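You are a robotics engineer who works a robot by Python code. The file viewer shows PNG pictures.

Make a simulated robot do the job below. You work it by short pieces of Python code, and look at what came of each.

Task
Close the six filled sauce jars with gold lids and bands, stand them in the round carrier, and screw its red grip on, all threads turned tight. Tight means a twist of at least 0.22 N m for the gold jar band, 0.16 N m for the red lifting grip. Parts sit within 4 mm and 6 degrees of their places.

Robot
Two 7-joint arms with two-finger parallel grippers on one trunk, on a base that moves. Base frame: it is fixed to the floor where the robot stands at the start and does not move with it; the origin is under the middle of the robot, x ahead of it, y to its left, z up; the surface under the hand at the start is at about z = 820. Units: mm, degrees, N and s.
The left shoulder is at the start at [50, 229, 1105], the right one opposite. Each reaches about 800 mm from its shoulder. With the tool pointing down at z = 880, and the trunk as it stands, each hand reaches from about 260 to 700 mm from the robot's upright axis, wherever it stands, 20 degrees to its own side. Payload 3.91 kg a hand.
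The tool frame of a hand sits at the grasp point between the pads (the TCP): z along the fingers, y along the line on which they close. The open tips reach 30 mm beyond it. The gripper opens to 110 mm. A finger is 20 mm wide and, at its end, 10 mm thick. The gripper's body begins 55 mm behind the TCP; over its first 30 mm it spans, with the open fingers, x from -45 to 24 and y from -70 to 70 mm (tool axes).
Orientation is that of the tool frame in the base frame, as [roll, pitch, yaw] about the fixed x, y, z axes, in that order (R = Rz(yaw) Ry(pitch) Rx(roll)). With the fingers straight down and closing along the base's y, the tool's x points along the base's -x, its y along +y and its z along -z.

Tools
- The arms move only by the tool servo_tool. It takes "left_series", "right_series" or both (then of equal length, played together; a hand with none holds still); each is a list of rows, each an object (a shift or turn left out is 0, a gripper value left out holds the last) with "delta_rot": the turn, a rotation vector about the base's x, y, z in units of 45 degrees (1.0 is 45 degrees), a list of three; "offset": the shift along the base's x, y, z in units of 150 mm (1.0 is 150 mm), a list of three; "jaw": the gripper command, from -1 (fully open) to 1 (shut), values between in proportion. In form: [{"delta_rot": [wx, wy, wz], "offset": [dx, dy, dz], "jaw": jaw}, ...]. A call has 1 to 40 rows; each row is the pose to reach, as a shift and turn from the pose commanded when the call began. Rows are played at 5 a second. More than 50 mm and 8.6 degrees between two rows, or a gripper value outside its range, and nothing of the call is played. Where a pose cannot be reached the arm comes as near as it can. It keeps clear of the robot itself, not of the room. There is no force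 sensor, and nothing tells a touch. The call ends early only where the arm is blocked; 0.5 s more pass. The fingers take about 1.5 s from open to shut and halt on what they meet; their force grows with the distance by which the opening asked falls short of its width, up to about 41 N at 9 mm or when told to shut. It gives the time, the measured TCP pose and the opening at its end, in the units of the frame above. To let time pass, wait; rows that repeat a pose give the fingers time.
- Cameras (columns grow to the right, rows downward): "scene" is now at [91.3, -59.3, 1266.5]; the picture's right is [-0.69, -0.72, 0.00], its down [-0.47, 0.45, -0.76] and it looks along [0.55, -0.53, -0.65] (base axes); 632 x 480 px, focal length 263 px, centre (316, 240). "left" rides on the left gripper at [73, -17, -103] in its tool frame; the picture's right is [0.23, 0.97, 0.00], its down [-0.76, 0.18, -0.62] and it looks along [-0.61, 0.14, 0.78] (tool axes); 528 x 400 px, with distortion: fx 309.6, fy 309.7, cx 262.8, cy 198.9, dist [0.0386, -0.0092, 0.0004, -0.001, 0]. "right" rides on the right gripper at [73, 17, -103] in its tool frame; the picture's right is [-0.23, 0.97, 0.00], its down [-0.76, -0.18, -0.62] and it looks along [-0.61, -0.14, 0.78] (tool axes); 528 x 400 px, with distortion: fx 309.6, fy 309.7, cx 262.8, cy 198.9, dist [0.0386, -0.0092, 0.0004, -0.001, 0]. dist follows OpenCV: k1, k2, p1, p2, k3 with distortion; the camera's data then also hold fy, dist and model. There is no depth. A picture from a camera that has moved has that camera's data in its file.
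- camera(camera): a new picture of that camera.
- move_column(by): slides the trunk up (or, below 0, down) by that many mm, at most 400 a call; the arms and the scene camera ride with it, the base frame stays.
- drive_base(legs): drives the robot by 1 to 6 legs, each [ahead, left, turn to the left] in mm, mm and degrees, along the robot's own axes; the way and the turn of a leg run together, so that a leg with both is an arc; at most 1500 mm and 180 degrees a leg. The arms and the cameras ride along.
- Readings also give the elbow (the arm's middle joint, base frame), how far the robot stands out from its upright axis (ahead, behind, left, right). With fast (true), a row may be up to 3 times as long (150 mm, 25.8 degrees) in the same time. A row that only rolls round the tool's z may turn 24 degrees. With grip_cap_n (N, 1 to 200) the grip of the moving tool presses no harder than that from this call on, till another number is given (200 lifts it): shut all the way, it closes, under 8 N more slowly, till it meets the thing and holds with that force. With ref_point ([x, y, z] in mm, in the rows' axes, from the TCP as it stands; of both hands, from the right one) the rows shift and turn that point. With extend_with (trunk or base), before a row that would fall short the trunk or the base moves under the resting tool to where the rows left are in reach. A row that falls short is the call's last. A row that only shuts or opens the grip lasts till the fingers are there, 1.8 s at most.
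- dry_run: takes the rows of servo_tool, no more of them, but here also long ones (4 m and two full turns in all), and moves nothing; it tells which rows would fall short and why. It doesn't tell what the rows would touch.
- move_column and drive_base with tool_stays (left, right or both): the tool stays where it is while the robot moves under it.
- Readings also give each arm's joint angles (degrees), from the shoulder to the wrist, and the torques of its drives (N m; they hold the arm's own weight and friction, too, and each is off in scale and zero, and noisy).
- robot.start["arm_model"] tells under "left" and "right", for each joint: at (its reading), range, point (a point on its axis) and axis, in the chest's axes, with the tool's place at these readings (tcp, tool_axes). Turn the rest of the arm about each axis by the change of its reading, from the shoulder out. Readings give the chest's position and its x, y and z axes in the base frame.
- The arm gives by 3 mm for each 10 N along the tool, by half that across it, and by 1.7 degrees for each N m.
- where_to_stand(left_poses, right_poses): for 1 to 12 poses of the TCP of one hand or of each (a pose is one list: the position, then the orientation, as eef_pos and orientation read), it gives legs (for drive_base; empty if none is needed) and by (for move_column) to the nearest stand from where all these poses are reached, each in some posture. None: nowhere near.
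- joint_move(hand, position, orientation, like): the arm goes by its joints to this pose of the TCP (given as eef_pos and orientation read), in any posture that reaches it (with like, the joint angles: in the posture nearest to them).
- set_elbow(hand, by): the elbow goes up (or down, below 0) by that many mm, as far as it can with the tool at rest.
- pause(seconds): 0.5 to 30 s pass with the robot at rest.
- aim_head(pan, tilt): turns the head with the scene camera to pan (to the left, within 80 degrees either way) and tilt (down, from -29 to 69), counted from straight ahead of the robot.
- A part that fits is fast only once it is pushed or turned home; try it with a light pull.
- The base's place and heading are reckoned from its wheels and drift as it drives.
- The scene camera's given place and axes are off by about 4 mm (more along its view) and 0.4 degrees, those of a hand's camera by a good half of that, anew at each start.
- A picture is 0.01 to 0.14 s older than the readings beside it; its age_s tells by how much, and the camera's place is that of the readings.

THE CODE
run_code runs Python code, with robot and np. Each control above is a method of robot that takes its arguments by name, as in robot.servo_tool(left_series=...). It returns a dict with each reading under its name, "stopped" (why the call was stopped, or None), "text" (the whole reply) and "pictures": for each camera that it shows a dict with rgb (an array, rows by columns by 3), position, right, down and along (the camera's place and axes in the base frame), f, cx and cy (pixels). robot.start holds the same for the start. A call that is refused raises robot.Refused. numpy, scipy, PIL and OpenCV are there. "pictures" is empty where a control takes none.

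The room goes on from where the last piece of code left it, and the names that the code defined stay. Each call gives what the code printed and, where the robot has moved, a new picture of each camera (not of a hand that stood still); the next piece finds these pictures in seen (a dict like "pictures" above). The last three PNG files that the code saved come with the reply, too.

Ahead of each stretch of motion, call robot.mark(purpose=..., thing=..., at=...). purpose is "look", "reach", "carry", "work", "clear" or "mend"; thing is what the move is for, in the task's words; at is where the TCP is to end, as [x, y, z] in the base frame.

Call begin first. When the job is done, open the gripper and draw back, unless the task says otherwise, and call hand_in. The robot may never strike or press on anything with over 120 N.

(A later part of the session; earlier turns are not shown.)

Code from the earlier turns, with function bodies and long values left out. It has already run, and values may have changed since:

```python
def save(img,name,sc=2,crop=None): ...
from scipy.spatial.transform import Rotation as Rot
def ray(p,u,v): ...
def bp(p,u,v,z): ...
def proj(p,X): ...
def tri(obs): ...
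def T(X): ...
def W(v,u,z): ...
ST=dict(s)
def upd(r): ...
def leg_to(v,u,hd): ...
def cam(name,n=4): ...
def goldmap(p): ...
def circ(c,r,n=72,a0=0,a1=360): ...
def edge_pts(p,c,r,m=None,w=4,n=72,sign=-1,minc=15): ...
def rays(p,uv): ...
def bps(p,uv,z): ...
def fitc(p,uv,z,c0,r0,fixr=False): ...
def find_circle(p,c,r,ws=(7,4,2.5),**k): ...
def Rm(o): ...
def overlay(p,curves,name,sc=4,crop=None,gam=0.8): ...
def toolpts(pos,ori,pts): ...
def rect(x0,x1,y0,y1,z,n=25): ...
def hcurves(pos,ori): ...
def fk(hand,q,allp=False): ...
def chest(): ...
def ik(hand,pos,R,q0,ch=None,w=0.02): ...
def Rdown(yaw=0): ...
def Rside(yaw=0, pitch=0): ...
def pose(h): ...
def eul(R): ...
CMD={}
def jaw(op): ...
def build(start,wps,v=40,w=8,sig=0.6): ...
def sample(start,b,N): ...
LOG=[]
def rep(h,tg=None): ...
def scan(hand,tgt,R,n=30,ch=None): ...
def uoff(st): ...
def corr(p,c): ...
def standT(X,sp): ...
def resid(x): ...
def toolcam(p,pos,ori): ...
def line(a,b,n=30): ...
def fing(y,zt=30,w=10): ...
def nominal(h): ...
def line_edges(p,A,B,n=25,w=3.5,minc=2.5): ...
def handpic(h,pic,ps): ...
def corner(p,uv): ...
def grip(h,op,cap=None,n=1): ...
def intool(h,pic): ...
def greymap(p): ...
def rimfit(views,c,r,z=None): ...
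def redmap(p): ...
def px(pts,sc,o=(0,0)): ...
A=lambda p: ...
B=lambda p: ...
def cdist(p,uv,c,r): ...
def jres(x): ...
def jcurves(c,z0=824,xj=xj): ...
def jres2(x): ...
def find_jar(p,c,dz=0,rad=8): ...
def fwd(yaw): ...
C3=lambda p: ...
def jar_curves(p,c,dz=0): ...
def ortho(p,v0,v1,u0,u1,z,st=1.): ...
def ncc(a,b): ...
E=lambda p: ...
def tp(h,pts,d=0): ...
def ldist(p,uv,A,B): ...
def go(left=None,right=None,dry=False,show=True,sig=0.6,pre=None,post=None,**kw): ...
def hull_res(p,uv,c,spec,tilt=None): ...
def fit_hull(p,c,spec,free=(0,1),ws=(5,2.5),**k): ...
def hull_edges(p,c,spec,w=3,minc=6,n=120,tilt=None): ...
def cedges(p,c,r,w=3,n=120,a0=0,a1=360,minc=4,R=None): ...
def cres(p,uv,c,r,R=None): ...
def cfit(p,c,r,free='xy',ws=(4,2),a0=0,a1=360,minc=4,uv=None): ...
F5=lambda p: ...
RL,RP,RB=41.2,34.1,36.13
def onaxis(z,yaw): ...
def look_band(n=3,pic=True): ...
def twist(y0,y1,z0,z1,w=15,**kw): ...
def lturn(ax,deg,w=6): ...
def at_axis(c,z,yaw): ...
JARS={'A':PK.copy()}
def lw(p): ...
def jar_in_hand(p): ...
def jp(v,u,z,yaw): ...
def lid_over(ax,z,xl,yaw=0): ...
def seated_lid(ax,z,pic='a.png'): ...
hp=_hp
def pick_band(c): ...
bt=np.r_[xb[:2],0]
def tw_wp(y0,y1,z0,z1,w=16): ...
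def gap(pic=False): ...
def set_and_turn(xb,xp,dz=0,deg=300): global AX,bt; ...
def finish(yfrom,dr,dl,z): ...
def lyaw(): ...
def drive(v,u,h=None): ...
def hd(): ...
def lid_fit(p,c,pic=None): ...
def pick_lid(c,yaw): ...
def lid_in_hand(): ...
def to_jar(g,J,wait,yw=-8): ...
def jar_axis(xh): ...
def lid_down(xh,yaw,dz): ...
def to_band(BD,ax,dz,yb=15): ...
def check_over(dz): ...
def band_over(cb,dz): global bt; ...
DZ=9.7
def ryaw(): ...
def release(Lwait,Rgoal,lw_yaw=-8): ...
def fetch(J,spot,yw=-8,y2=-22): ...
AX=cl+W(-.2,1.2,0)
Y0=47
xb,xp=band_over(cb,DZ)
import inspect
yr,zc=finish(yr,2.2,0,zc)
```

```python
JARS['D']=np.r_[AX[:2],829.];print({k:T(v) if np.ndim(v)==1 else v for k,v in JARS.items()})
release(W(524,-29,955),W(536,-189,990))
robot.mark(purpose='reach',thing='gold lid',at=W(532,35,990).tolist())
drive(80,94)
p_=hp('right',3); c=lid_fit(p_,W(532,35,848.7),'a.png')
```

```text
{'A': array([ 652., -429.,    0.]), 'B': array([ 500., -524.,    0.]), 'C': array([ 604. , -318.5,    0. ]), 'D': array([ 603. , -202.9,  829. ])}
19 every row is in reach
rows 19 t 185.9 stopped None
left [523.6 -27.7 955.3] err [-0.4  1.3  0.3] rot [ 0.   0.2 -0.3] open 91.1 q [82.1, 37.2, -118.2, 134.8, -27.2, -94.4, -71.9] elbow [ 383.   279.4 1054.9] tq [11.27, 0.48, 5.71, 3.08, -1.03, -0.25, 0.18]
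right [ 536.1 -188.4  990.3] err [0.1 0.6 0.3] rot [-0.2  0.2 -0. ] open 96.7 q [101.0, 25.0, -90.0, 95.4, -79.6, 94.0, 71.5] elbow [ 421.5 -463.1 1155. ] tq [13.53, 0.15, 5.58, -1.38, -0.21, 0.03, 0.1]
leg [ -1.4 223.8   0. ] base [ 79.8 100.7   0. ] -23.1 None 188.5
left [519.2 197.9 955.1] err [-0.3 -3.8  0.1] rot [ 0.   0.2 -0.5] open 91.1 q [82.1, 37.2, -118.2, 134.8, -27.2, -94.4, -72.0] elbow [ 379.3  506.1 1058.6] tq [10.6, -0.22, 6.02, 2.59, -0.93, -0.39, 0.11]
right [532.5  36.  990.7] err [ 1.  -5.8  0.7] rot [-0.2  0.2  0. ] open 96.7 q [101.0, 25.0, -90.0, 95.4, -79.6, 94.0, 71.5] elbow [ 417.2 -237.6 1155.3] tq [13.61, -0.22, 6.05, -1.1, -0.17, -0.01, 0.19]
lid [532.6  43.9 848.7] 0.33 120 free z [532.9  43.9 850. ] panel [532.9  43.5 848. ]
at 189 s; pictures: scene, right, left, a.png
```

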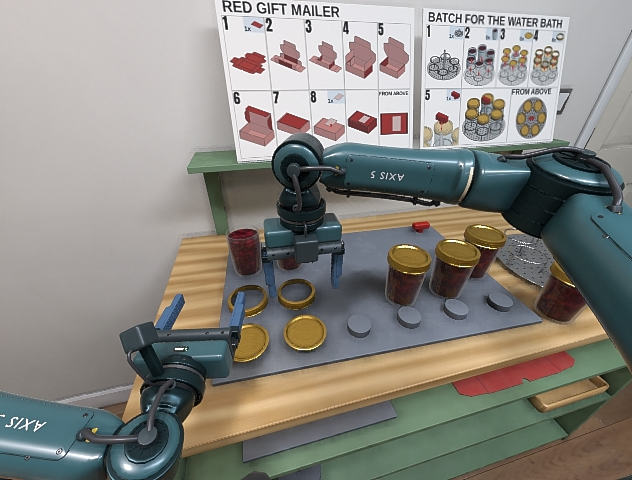

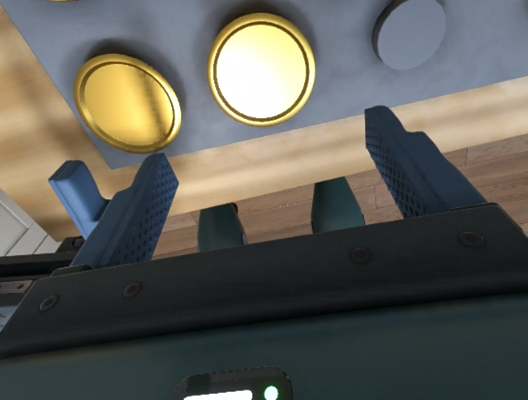

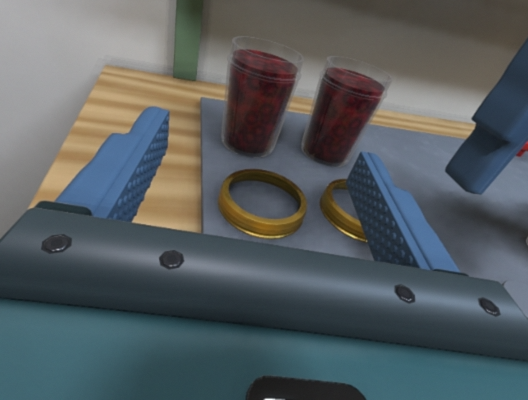

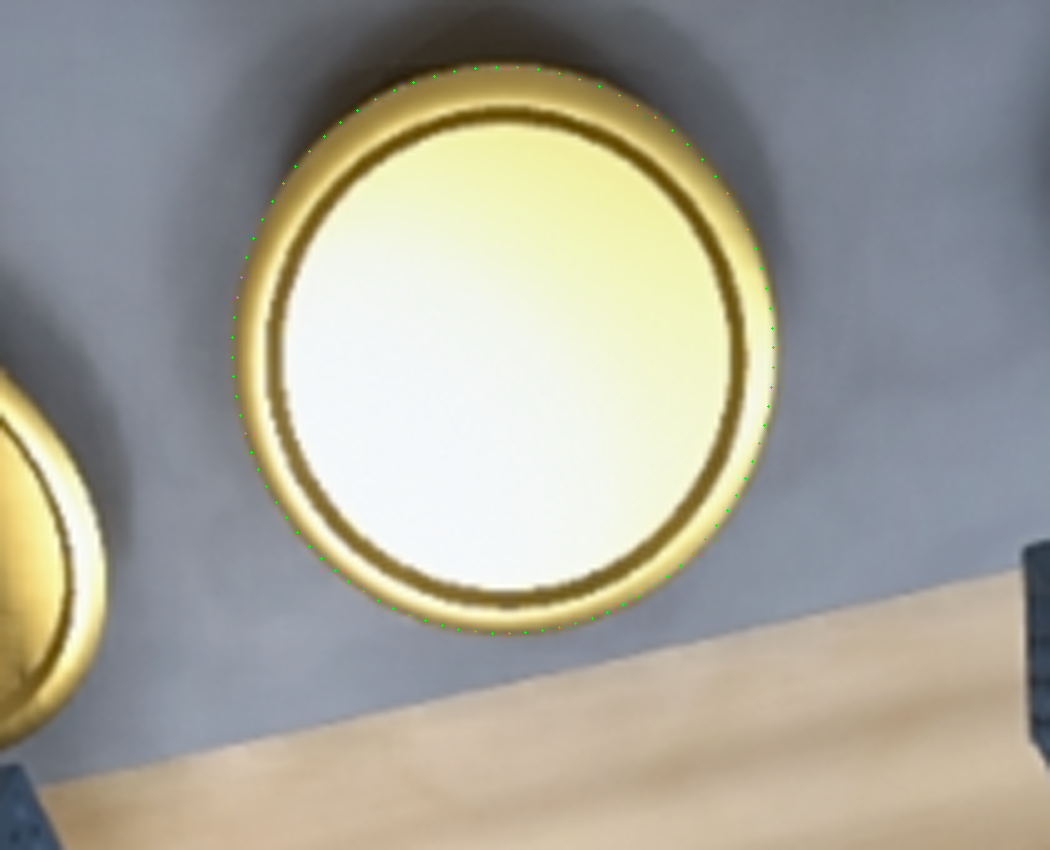

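```python
r=robot.camera(camera='scene')
print([k for k in r.keys()])
print(r.get('robot x, y, heading'),ST['robot x, y, heading'])
for L in LOG[-4:]: print(L['clock'],L.get('robot x, y, heading'),T(np.r_[L['robot x, y, heading'][:2],0]),T(np.array(L['right_eef_pos'])) if 'right_eef_pos' in L else None)
print(LOG[-1]['text'])
```

```text
['stopped', 'text', 'taken', 'pictures']
None [113.7, 59.8, -23.5]
180.3 [24.6, -152.8, -23.1] [  84.3 -129.8    0. ] [ 603.  -202.   965.8]
181.2 [24.6, -152.8, -23.1] [  84.3 -129.8    0. ] [ 603.  -202.   965.8]
185.9 [24.6, -152.8, -23.1] [  84.3 -129.8    0. ] [ 536.1 -188.4  990.3]
188.5 [113.7, 59.8, -23.5] [ 79.8 100.7   0. ] [532.5  36.  990.7]
clock: 188.5
left_eef_pos: [554.9, -28.9, 955.1]
left_orientation: [162.1, -89.8, -14.4]
left_opening: 91.1
left_joint angles: [82.1, 37.2, -118.2, 134.8, -27.2, -94.4, -72.0]
left_joint torques: [10.6, -0.22, 6.02, 2.59, -0.93, -0.39, 0.11]
left_elbow: [551.5, 309.5, 1058.6]
right_eef_pos: [501.6, -182.4, 990.7]
right_orientation: [179.7, 0.1, -23.8]
right_opening: 96.7
right_joint angles: [101.0, 25.0, -90.0, 95.4, -79.6, 94.0, 71.5]
right_joint torques: [13.61, -0.22, 6.05, -1.1, -0.17, -0.01, 0.19]
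right_elbow: [285.5, -386.0, 1155.3]
trunk travel left (down, up): [-322.0, 181.0]
robot x, y, heading: [113.7, 59.8, -23.5]
stands out: [552.0, 295.0, 471.0, 399.0]
chest position: [114.0, 57.1, 1102.0]
chest axes: [[0.9198, -0.3923, 0.0002], [0.3923, 0.9198, 0.0002], [-0.0003, -0.0001, 1.0]]
head pan, tilt: [-12.1, 32.1]
at 189 s; pictures: none, as the robot has not moved
```

```python
for L in LOG[-5:]: print(L['clock'],T(np.array(L['chest position'])),np.degrees(np.arctan2(L['chest axes'][0][1],L['chest axes'][0][0])).round(2),L['robot x, y, heading'])
s=cam('scene');print(s['position'])
```

```text
178.4 [  83.3 -126.8 1102.1] -23.13 [24.6, -152.8, -23.1]
180.3 [  82.9 -126.8 1102.1] -23.13 [24.6, -152.8, -23.1]
181.2 [  83.  -126.7 1102.1] -23.13 [24.6, -152.8, -23.1]
185.9 [  83.4 -125.9 1101.3] -23.13 [24.6, -152.8, -23.1]
188.5 [  81.2   98.3 1102. ] -23.1 [113.7, 59.8, -23.5]
[ 214.    -6.3 1276.1]
at 189 s; pictures: none, as the robot has not moved
```

```python
for k in CMD: CMD[k]=(CMD[k][0]+W(1.2,-5.6,0),CMD[k][1])
rep('left',CMD['left']);rep('right',CMD['right'])
def basexy(): return np.r_[ST['chest position'][:2],0]
def leg_to(v,u,hh):
    x,y,_=basexy();h=hd(); tgt=W(v,u,0)[:2]-[x,y]
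    hr=np.radians(h); d=np.array([[np.cos(hr),np.sin(hr)],[-np.sin(hr),np.cos(hr)]])@tgt
    t=np.radians(hh-h)
    M=np.eye(2) if abs(t)<1e-4 else np.array([[np.sin(t),-(1-np.cos(t))],[1-np.cos(t),np.sin(t)]])/t
    a=np.linalg.solve(M,d); return [float(a[0]),float(a[1]),float(hh-h)]
def drive(v,u,h=None):
    x0=basexy();h0=hd()
    lg=leg_to(v,u,h0 if h is None else h);r=upd(robot.drive_base(legs=[lg]));LOG.append(r)
    x1=basexy();Rz=Rot.from_euler('z',hd()-h0,degrees=True).as_matrix()
    for k in CMD: CMD[k]=(x1+Rz@(CMD[k][0]-x0),Rz@CMD[k][1])
    print('leg',np.round(lg,1),'base',T(x1),round(hd(),2),r['stopped'],r['clock']);rep('left',CMD['left']);rep('right',CMD['right'])
p_=hp('right',3); c=lid_fit(p_,W(534,38,848.7))
print(p_['given'])
pj=hp('left');J0,sc_=find_jar(pj,W(783,38,824),rad=12);print('jar',T(J0),sc_)
J1,sc_=find_jar(pj,W(781,150,824),rad=12);print('jar',T(J1),sc_)
overlay(pj,jar_curves(pj,J0)+jar_curves(pj,J1),'a.png',4,(190,0,420,200),0.6)
```

```text
left [519.2 197.9 955.1] err [-1.5  1.8  0.1] rot [ 0.   0.2 -0.5] open 91.1 q [82.1, 37.2, -118.2, 134.8, -27.2, -94.4, -72.0] elbow [ 379.3  506.1 1058.6] tq [10.6, -0.22, 6.02, 2.59, -0.93, -0.39, 0.11]
right [532.5  36.  990.7] err [-0.2 -0.2  0.7] rot [-0.2  0.2  0. ] open 96.7 q [101.0, 25.0, -90.0, 95.4, -79.6, 94.0, 71.5] elbow [ 417.2 -237.6 1155.3] tq [13.61, -0.22, 6.05, -1.1, -0.17, -0.01, 0.19]
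lid [533.8  38.3 848.7] 0.32 120 free z [534.1  38.3 850. ] panel [534.1  37.9 848. ]
(array([-1.9,  0.9,  0.3]), array([-0.17,  0.11,  0.16]))
jar [790.4  38.  824. ] 20.113480279617075
jar [791.9 148.8 824. ] 19.81928606344924
at 189 s; pictures: a.png
```

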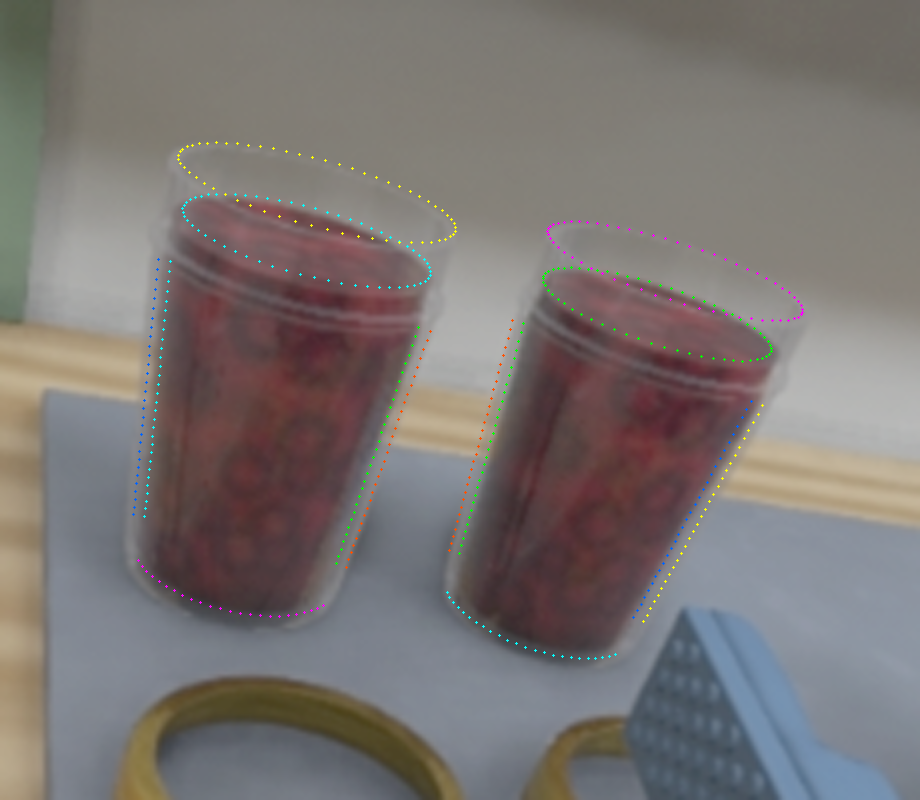

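```python
robot.mark(purpose='reach',thing='gold lid',at=np.r_[c[:2],875].tolist())
g=pick_lid(c,-180); xl=lid_in_hand()
assert 78<ST['right_opening']<85
J=to_jar(g,W(785,38.5,824),W(590,-88-58,1065))
```

```text
rows 7 t 191.5 stopped None
right [533.5  38.2 875.9] err [-0.3 -0.1  0.9] rot [-0.2  0.2  0.1] open 82.5 q [90.2, 24.8, -96.8, 96.4, -90.6, 83.7, 72.5] elbow [ 426.9 -237.  1098.5] tq [14.03, -0.54, 5.85, -0.46, -0.19, 0.02, 0.21]
lid in hand [ 0.9   0.1  26.21 41.2   0.41  0.31] [ 0.72 -0.04 26.73 41.2   0.24 -0.25] 0.07
15 every row is in reach
rows 15 t 194.9 stopped None
left [680.7  54.9 901.5] err [-0.3  1.8 -0.5] rot [-0.   0.2 -0.2] open 91.1 q [76.0, 7.0, -109.7, 83.1, -19.2, -73.2, -66.5] elbow [ 428.5  350.9 1019.8] tq [14.65, -0.51, 7.03, 1.34, -0.9, -0.4, 0.1]
right [ 590.3 -144.6 1065. ] err [0.3 1.4 0. ] rot [-0.1 -0.2 -0. ] open 82.5 q [107.8, 43.5, -88.9, 83.6, -78.5, 104.5, -42.5] elbow [ 363.7 -325.5 1175.9] tq [13.41, -2.39, 5.48, -1.51, -0.18, 0.1, 0.26]
jar [784.1  37.5 824. ] 18.8
at 195 s; pictures: scene, right, left, a.png
```

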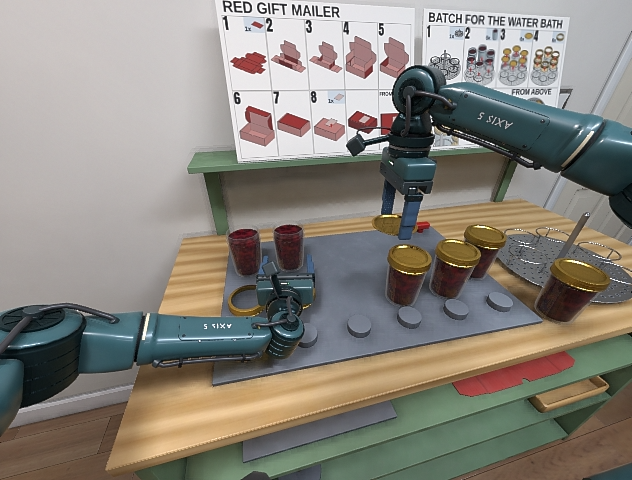

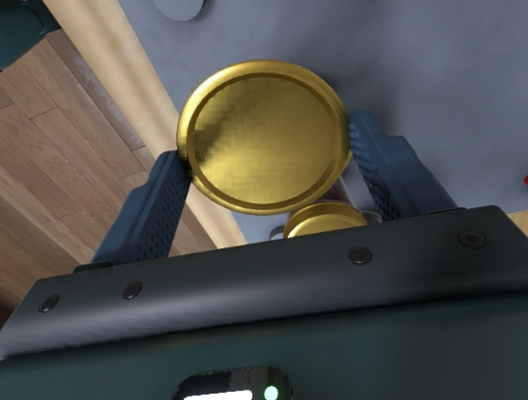

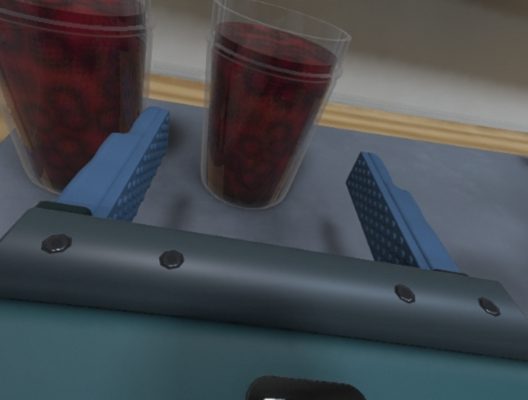

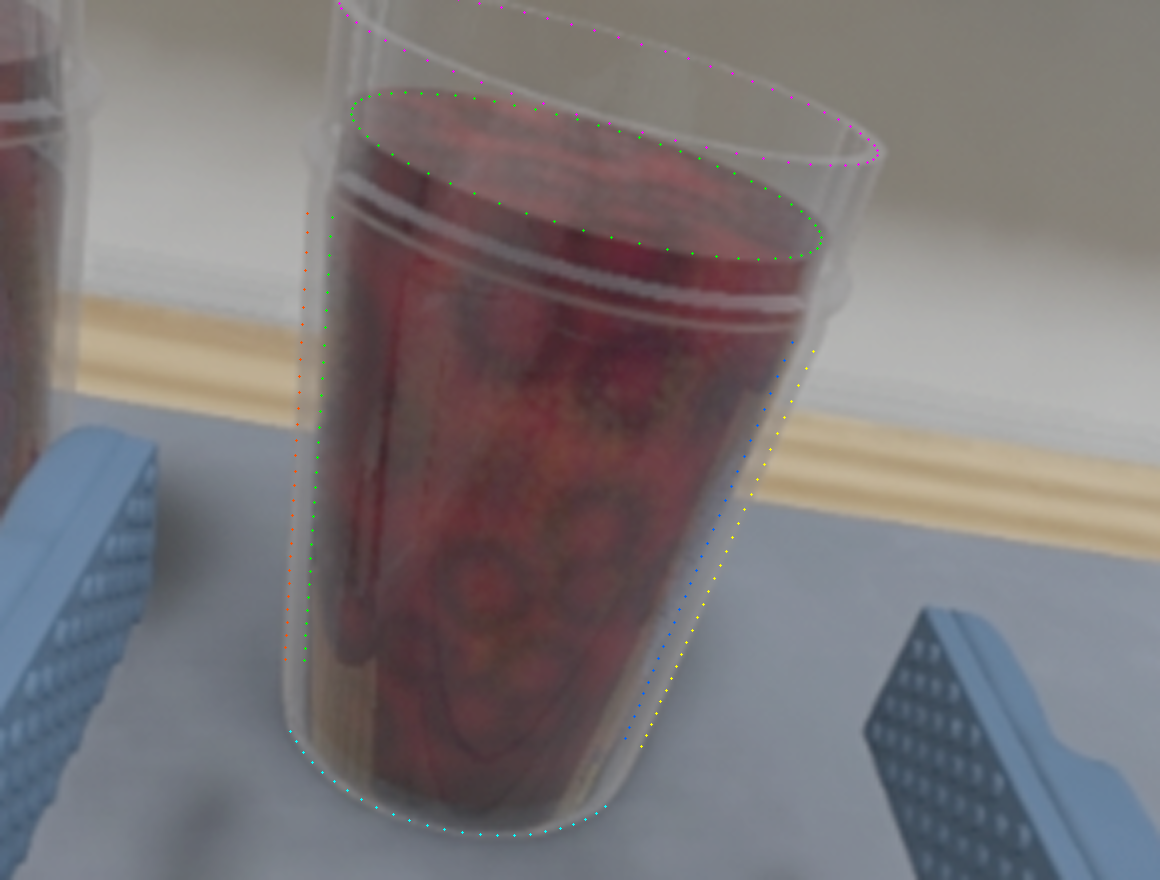

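```python
xh=fetch(J,W(605,-87,0)); ax=lid_down(xh,-80,DZ); print(ST['right_joint angles'])
```

```text
rows 7 t 197.8 stopped None
left [769.2  42.1 902.6] err [-0.9  2.7  0.6] rot [ 0.1  0.2 -0.4] open 79.3 q [75.0, -2.4, -107.4, 55.2, -19.8, -54.5, -62.6] elbow [ 425.9  300.9 1019. ] tq [16.54, 0.78, 5.56, -0.4, -0.63, -0.84, 0.14]
at grasp (array([10.13, -0.11, 33.48, 36.7 ,  0.  ,  0.  ]), 0.11322854155736195, 120)
rows 16 t 201.3 stopped None
left [592.2 -79.  902.5] err [-0.7  3.1  1.2] rot [ 0.3  0.4 -0.4] open 79.3 q [73.5, -7.3, -110.3, 82.4, -20.5, -73.0, -69.7] elbow [ 417.4  274.1 1008.7] tq [13.99, -2.95, 8.14, 1.27, -1.51, -0.43, 0.21]
at spot (array([10.24, -0.2 , 33.42, 36.7 ,  0.09, -0.28]), 0.07808229112389498, 120) (array([ 9.61, -0.05, 33.67, 36.7 ,  0.  ,  0.  ]), 0.17272314583892268, 120)
lid in hand [ 0.74  0.21 26.25 41.2   0.9   0.72] [ 0.45  0.17 26.83 41.2   0.91  0.26] 0.13
axis [602.9 -85.9 901.3]
rows 9 t 203.4 stopped None
right [602.3 -83.8 979.1] err [-0.5  2.6  0.1] rot [ 0.2 -0.1  0. ] open 82.5 q [98.5, 37.3, -90.5, 85.4, -83.6, 95.0, -50.8] elbow [ 390.3 -297.4 1137.8] tq [14.12, -1.15, 5.68, -1.26, -0.1, 0.03, 0.19]
[98.5, 37.3, -90.5, 85.4, -83.6, 95.0, -50.8]
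at 203 s; pictures: scene, right, left, a.png
```

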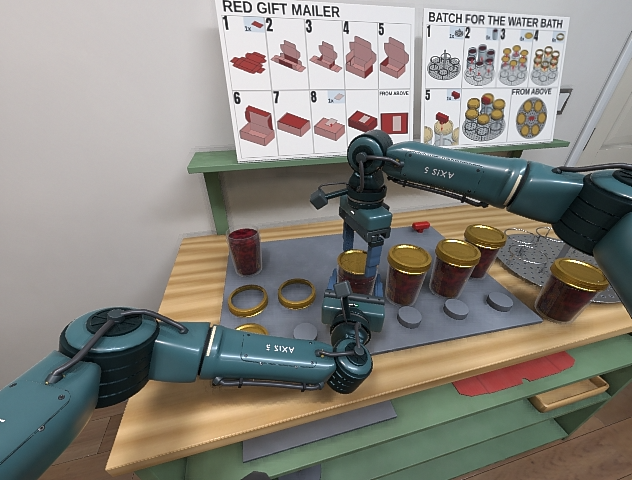

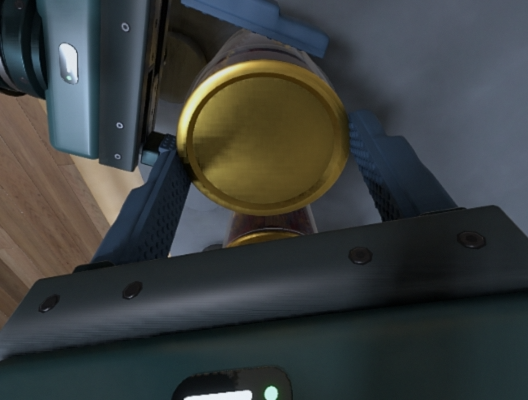

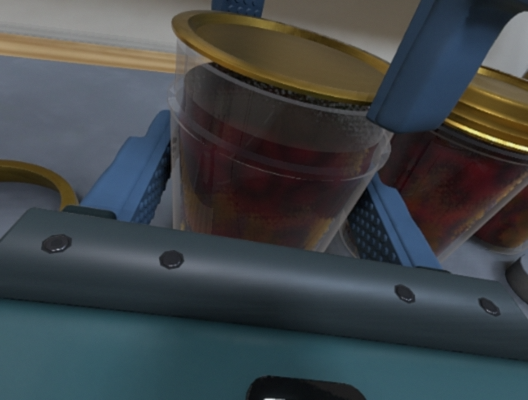

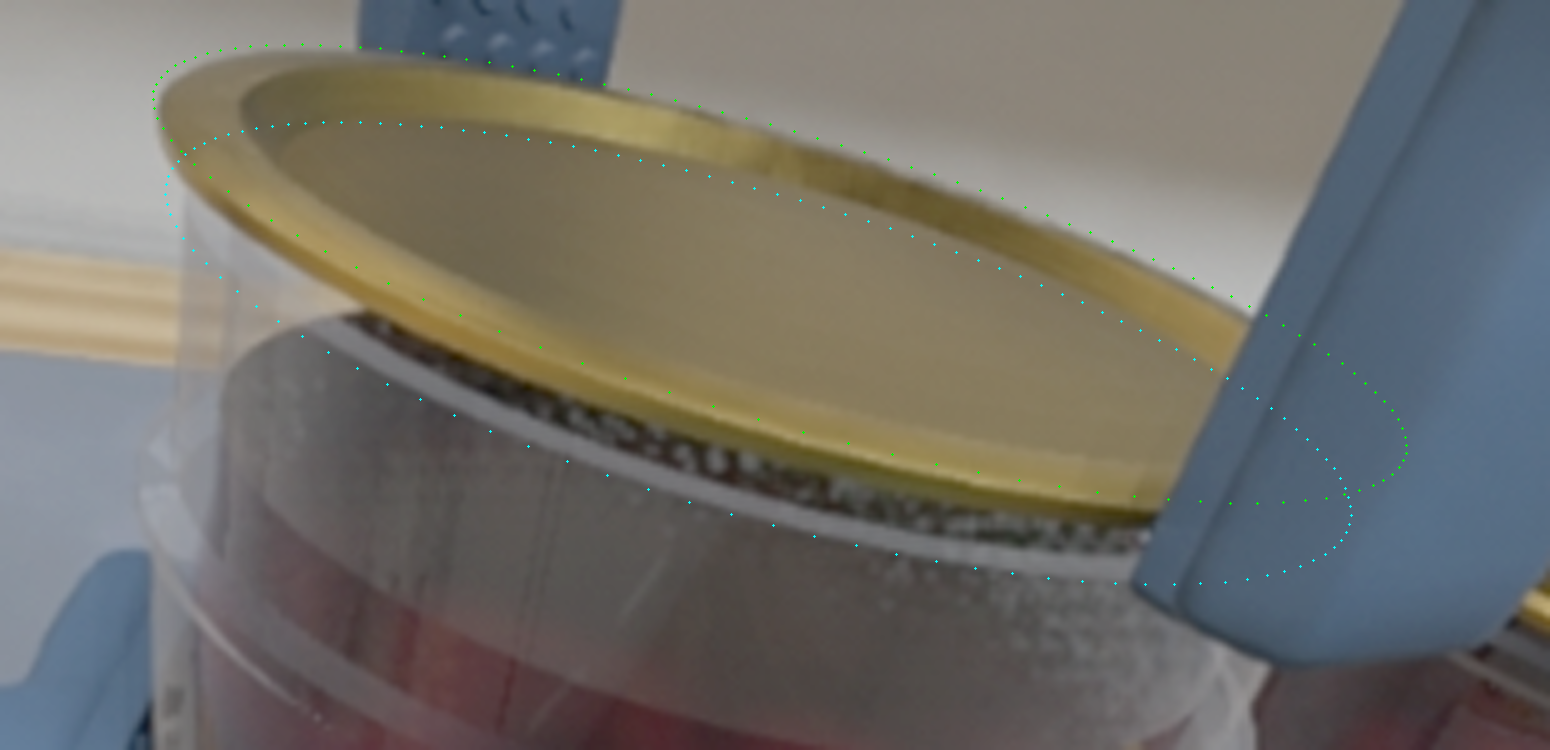

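```python
cl,cb=to_band(W(655,38,847),ax,DZ); print(T(cl),T(ax),T(cb))
```

```text
17 every row is in reach
rows 17 t 207.6 stopped None
right [654.6  39.9 929.6] err [-0.4  1.9 -1.4] rot [ 0.4 -0.2 -0.1] open 100.2 q [92.3, 12.5, -90.3, 60.1, -88.0, 91.1, -146.4] elbow [ 439.6 -172.3 1114.6] tq [16.72, -0.73, 5.1, -0.96, -0.03, 0.04, 0.25]
seated lid [603.1 -86.  948.6] tilt [ 0.02 -0.17] res 0.27 131
band [654.5  37.9 847. ] 0.06 [654.4  37.9 847.3] 0.05
[603.1 -86.  948.6] [602.9 -85.9 901.3] [654.5  37.9 847.1]
at 208 s; pictures: scene, right, a.png, b.png
```

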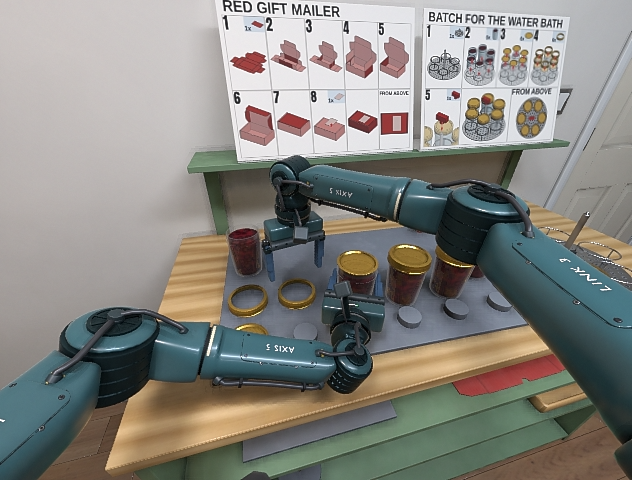

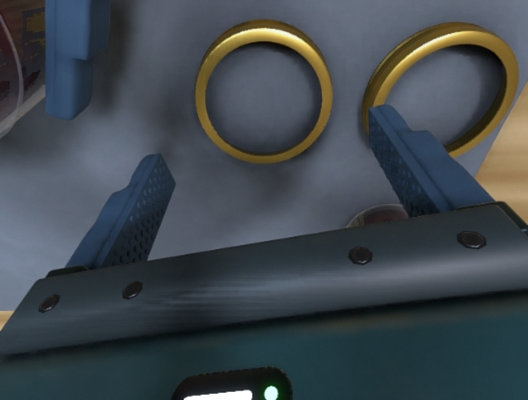

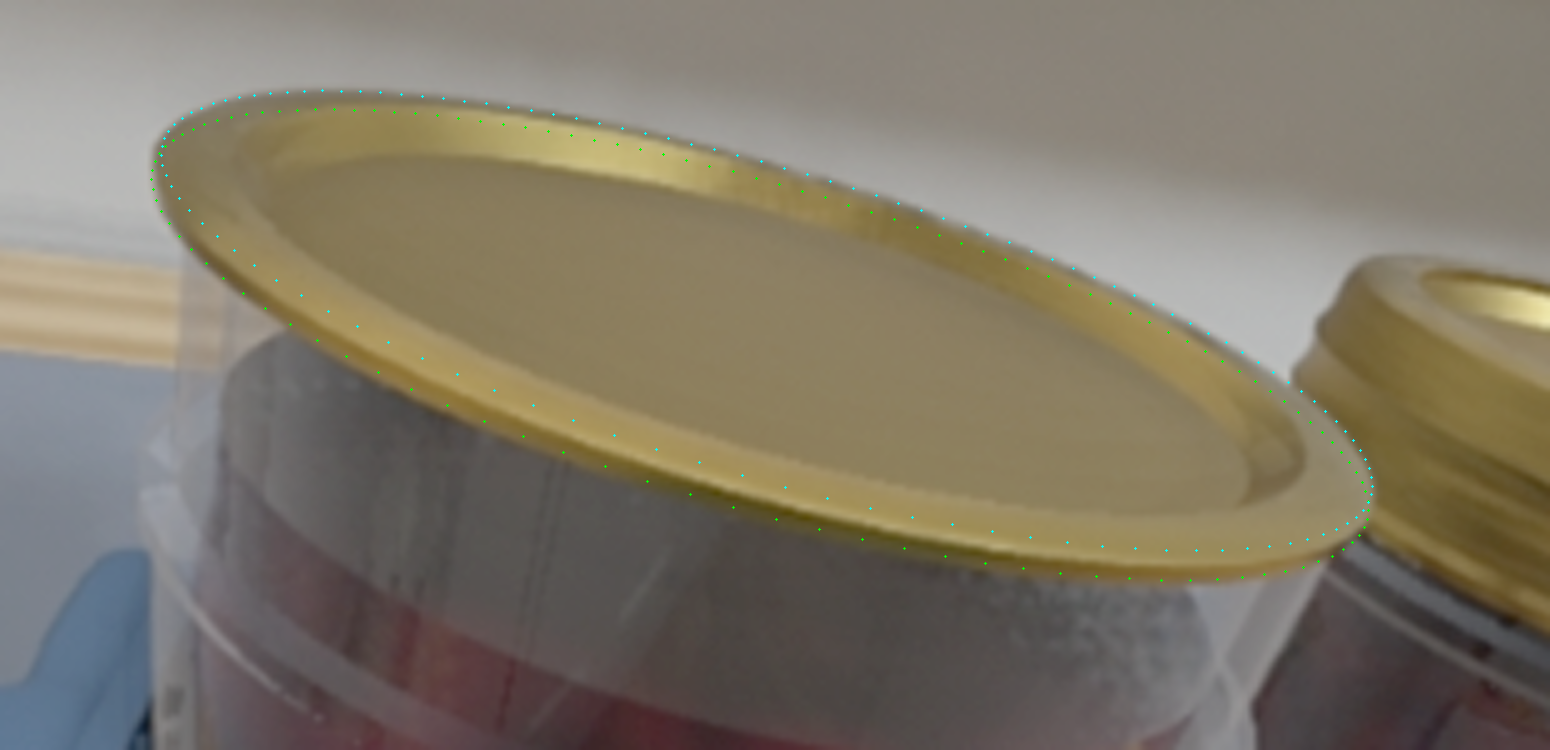

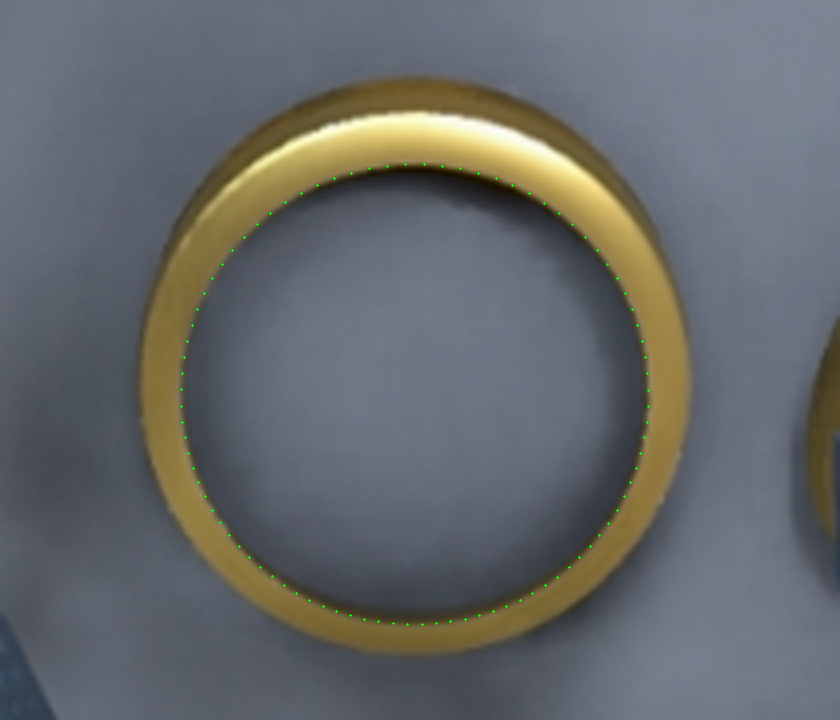

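```python
AX=cl+W(-.2,1.0,0);Y0=37
xb,xp=band_over(cb,DZ)
```

```text
4 every row is in reach
rows 6 t 210.3 stopped None
right [654.   39.6 862.5] err [-0.4  1.8  0.5] rot [ 0.4 -0.2 -0.2] open 87.2 q [86.1, 12.2, -92.8, 59.6, -91.2, 84.7, -146.5] elbow [ 438.2 -170.3 1082. ] tq [16.6, -0.34, 5.28, -0.23, -0.17, 0.04, 0.15]
band in hand [ 0.25  0.03 16.03 36.13  0.19  0.23] 0.05
rows 13 t 213.3 stopped None
right [602.6 -82.6 987.2] err [-0.6  2.3  0.5] rot [ 0.4 -0.2 -0. ] open 87.2 q [96.9, 36.9, -86.9, 84.7, -84.8, 97.4, -167.8] elbow [ 394.3 -296.4 1134.4] tq [13.96, -1.38, 5.9, -0.97, -0.09, 0.05, 0.2]
band [ 0.14 -0.02 16.16 36.13  0.34 -0.41] panel [ 0.37 -0.08 40.07 34.1   0.    0.  ] 0.09 expected z 40.2 offset [ 0.23 -0.05]
at 213 s; pictures: scene, right, a.png, b.png
```

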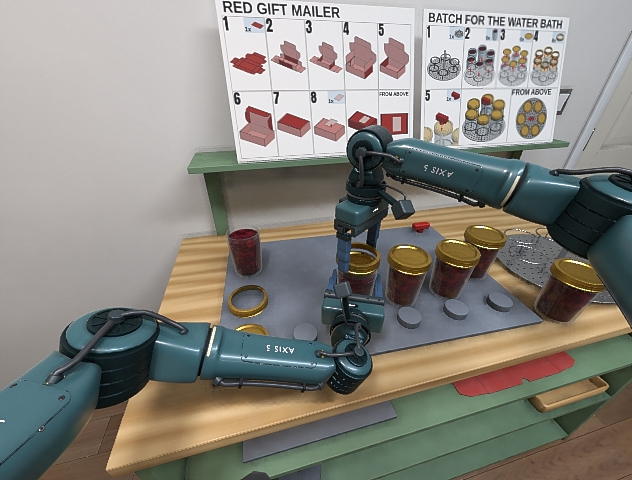

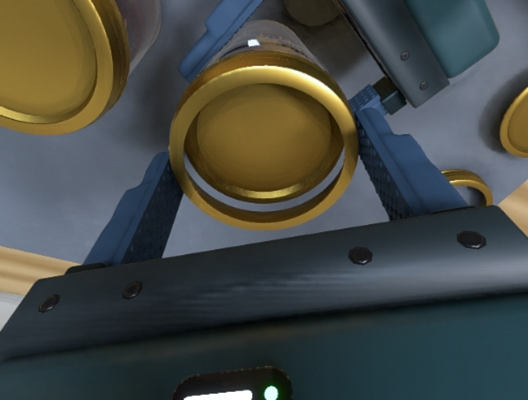

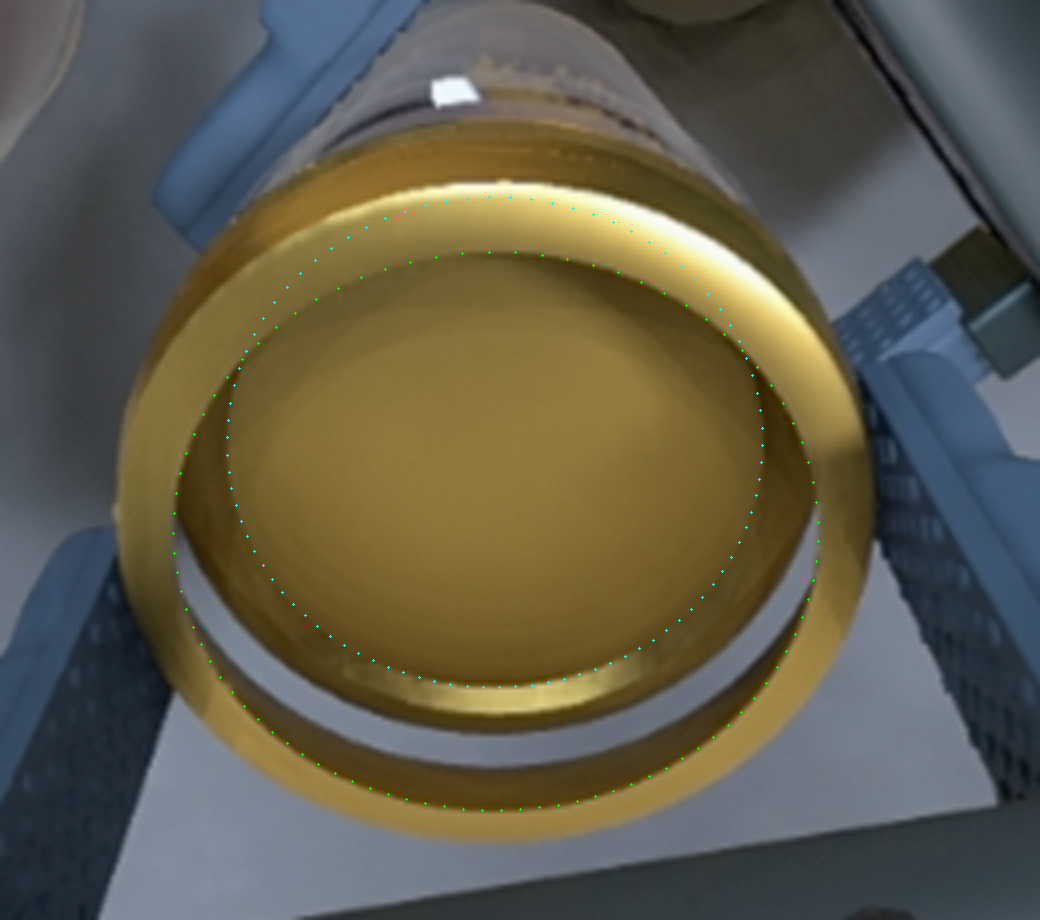

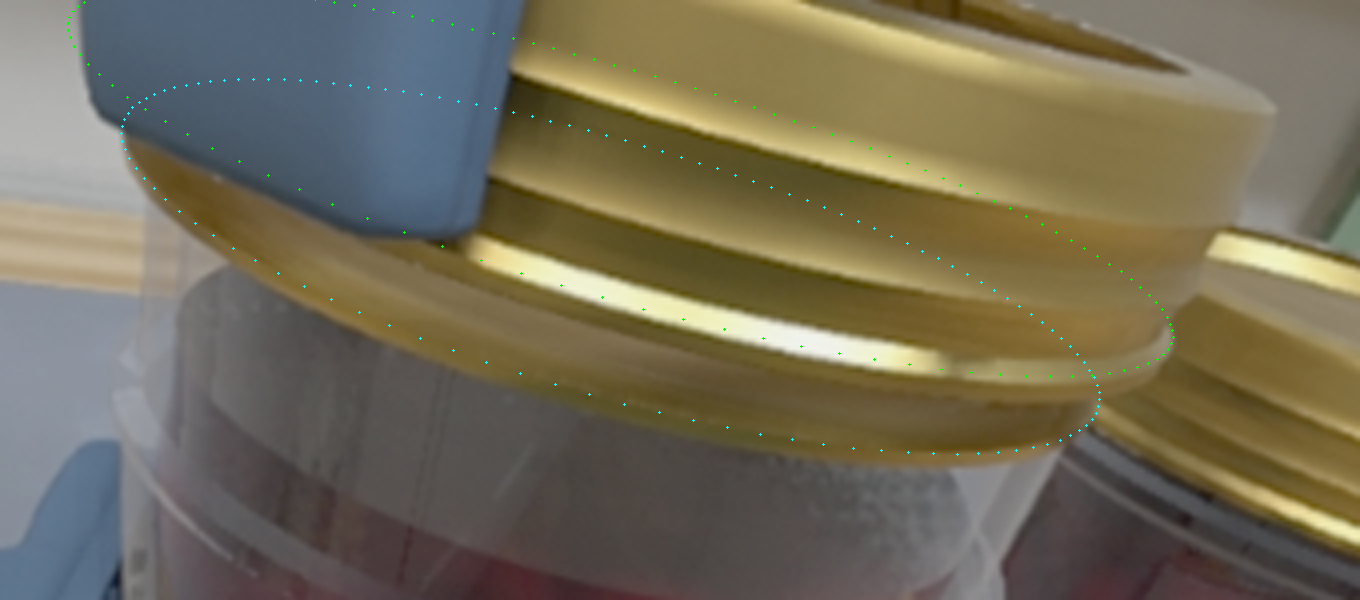

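```python
zc=set_and_turn(xb,xp,DZ)
t=intool('right',hp('right',3));b_=cfit(t,np.r_[bt[:2],15],RB,'xyz')[0];p2=cfit(t,b_[:3]+[0,0,5.3],RP,'xyz',a0=100,a1=260,ws=(2.5,1.5),minc=2)[0]
if 4.6<p2[2]-b_[2]<5.8 and ST['right_joint torques'][6]<0.4:
    yr,zc=finish(Y0-300,37,27,zc)
```

```text
rows 26 t 218.9 stopped None
right [601.7 -82.7 968.7] err [-1.2  2.5  2.1] rot [0.5 0.3 0.3] open 87.2 q [101.7, 36.9, -97.0, 85.4, -80.2, 90.9, 131.4] elbow [ 391.5 -296.7 1150. ] tq [12.05, 0.29, 4.46, -1.97, -0.65, -0.01, 0.26]
gap 5.06 band [ 0.66 -0.05 15.79] panel [ 0.9  -0.47 20.85] twist 0.05 give R 0.3 L -0.4 j7 131.4
rows 7 t 220.8 stopped None
left [592.3 -85.1 901.6] err [0.  2.1 0.3] rot [ 0.1  0.3 -1.5] open 79.3 q [65.3, -22.9, -104.4, 62.0, -17.5, -92.5, -76.0] elbow [379.1 195.7 980.7] tq [13.27, -3.74, 6.44, 2.22, -1.45, -1.42, 0.07]
right [600.9 -84.  966. ] err [-2.1  1.2 -0. ] rot [0.2 0.2 0.4] open 86.7 q [102.2, 36.8, -98.3, 85.5, -80.0, 90.0, 168.3] elbow [ 390.2 -296.7 1152.3] tq [13.35, -0.07, 4.85, -2.03, -0.53, -0.25, 0.63]
gap 4.66 band [ 1.19  0.03 15.53] panel [ 0.54 -0.55 20.18] twist 0.42 give R 0.4 L -1.5 j7 168.3
at 221 s; pictures: scene, right, left
```

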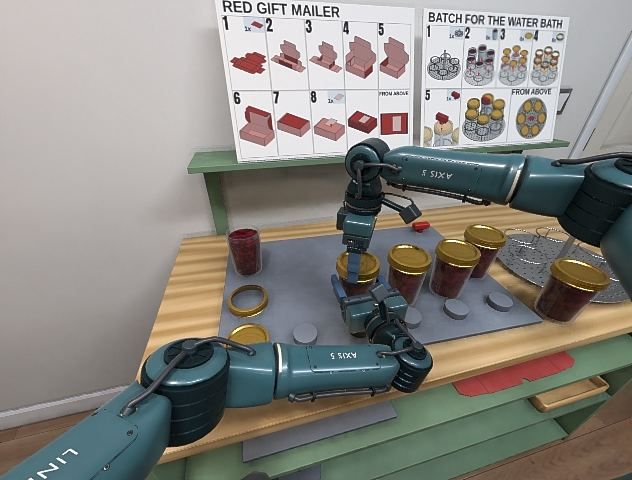

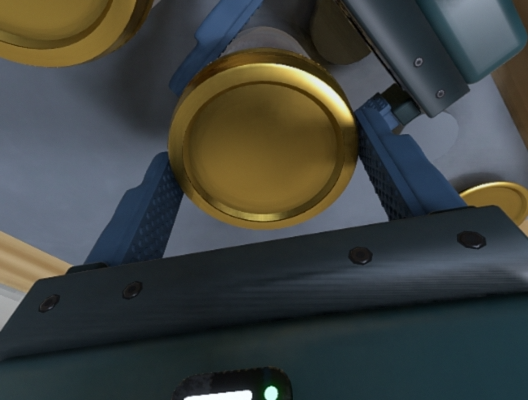

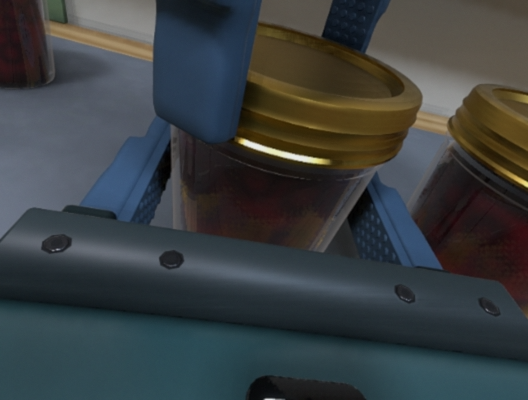

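```python
JARS['E']=np.r_[AX[:2],829.]
release(W(522,305,955),W(533,150,985))
p_=hp('right',3); c=lid_fit(p_,W(532,150,848.7),'a.png')
```

```text
20 every row is in reach
rows 20 t 225.8 stopped None
left [520.9 306.5 955.2] err [-1.1  1.5  0.2] rot [-0.3  0.2 -0.7] open 91.5 q [84.9, 64.8, -123.2, 138.7, -38.8, -72.8, -66.5] elbow [ 269.3  600.9 1075.1] tq [7.83, 0.07, 5.72, 3.11, -0.83, -0.48, 0.1]
right [532.9 150.  984.5] err [-0.1 -0.  -0.5] rot [-0.1  0.2 -0.2] open 96.9 q [99.9, 5.1, -89.4, 79.5, -80.5, 93.4, 75.8] elbow [ 438.1 -133.6 1154.9] tq [14.27, 1.13, 5.7, -0.93, -0.15, -0.01, 0.3]
lid [532.6 149.9 848.7] 0.2 120 free z [532.9 149.8 849.8] panel [532.9 149.4 847.9]
at 226 s; pictures: scene, right, left, a.png
```

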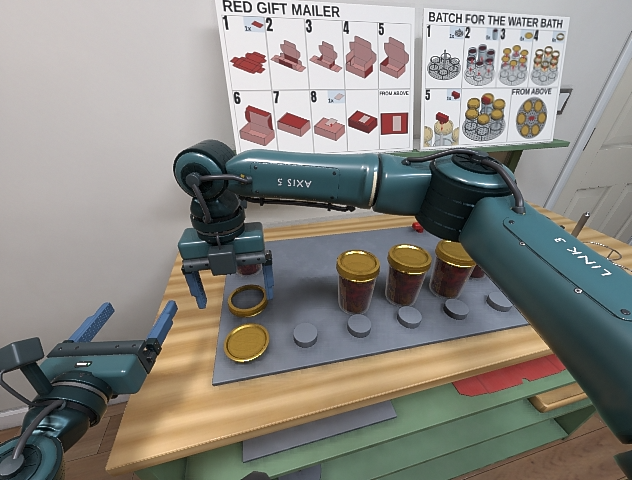

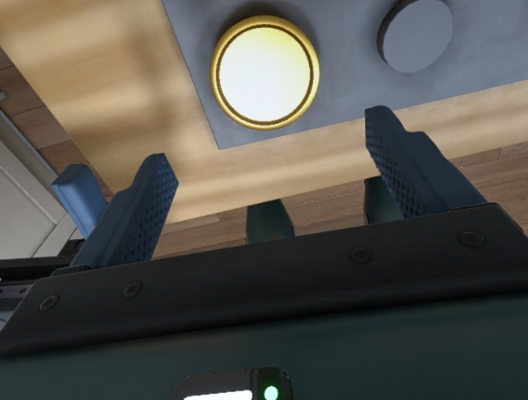

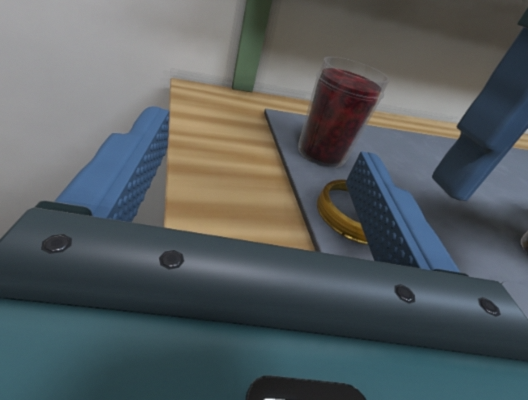

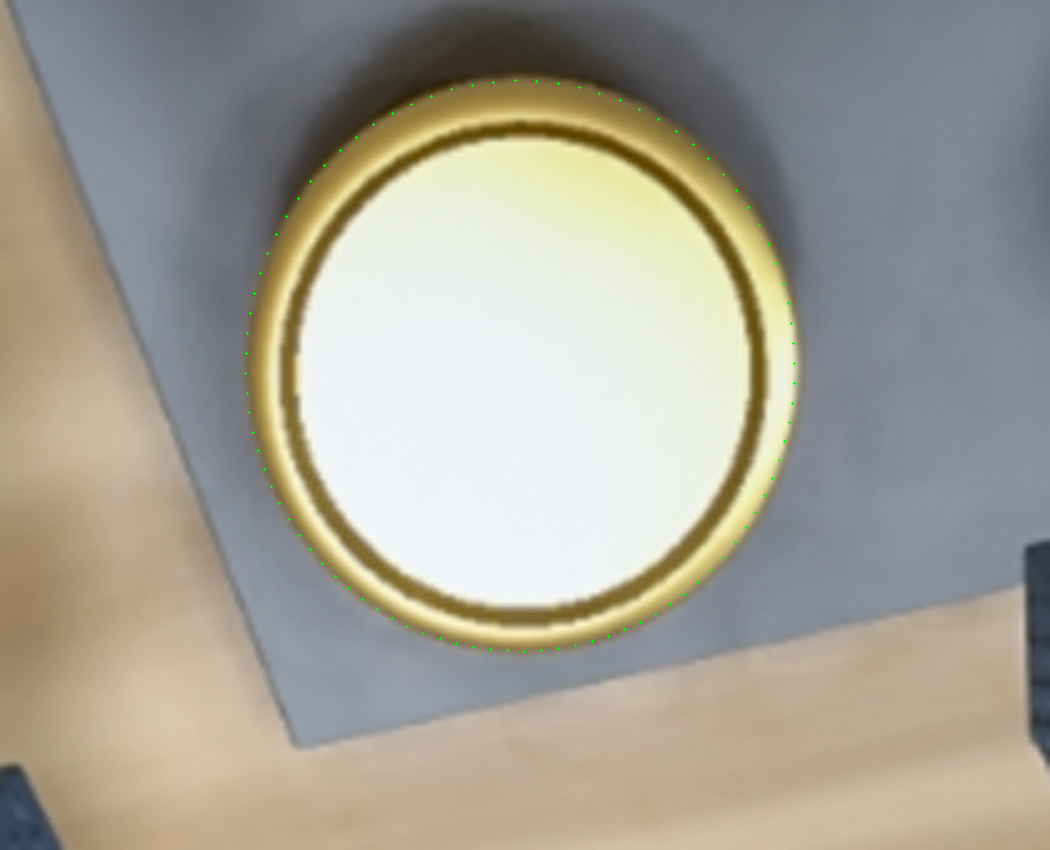

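```python
robot.mark(purpose='reach',thing='gold lid',at=np.r_[c[:2],875].tolist())
g=pick_lid(c,-180); xl=lid_in_hand()
assert 78<ST['right_opening']<85
J=to_jar(g,W(784,149,824),W(590,26-58,1065))
```

```text
rows 7 t 228.8 stopped None
right [531.6 151.5 874.8] err [-1.   1.6 -0.2] rot [-0.1  0.3  0.1] open 82.1 q [90.0, 5.1, -96.6, 80.9, -88.8, 83.7, 76.4] elbow [ 444.7 -132.7 1098.9] tq [14.4, -0.08, 5.5, -0.73, -0.16, 0.02, 0.24]
lid in hand [ 0.4   0.01 26.16 41.2  -0.02  0.22] [ 0.19 -0.12 26.79 41.2   0.08 -0.41] 0.08
15 every row is in reach
rows 15 t 232.1 stopped None
left [678.5 165.9 902.8] err [-1.5  2.3  0.8] rot [-0.3  0.1 -0.7] open 91.5 q [78.3, 25.7, -112.3, 96.5, -25.4, -69.2, -62.3] elbow [ 406.9  451.6 1033.9] tq [13.98, 0.34, 7.29, 1.64, -0.76, -0.44, 0.1]
right [ 589.4  -31.8 1065.6] err [-0.6  0.2  0.6] rot [-0.3 -0.3 -0. ] open 82.1 q [106.2, 28.7, -86.2, 80.6, -78.0, 103.4, -30.4] elbow [ 405.6 -258.5 1180.4] tq [14.59, -1.04, 5.79, -1.6, -0.17, 0.13, 0.19]
jar [782.9 151.  824. ] 18.5
at 232 s; pictures: scene, right, left, a.png
```

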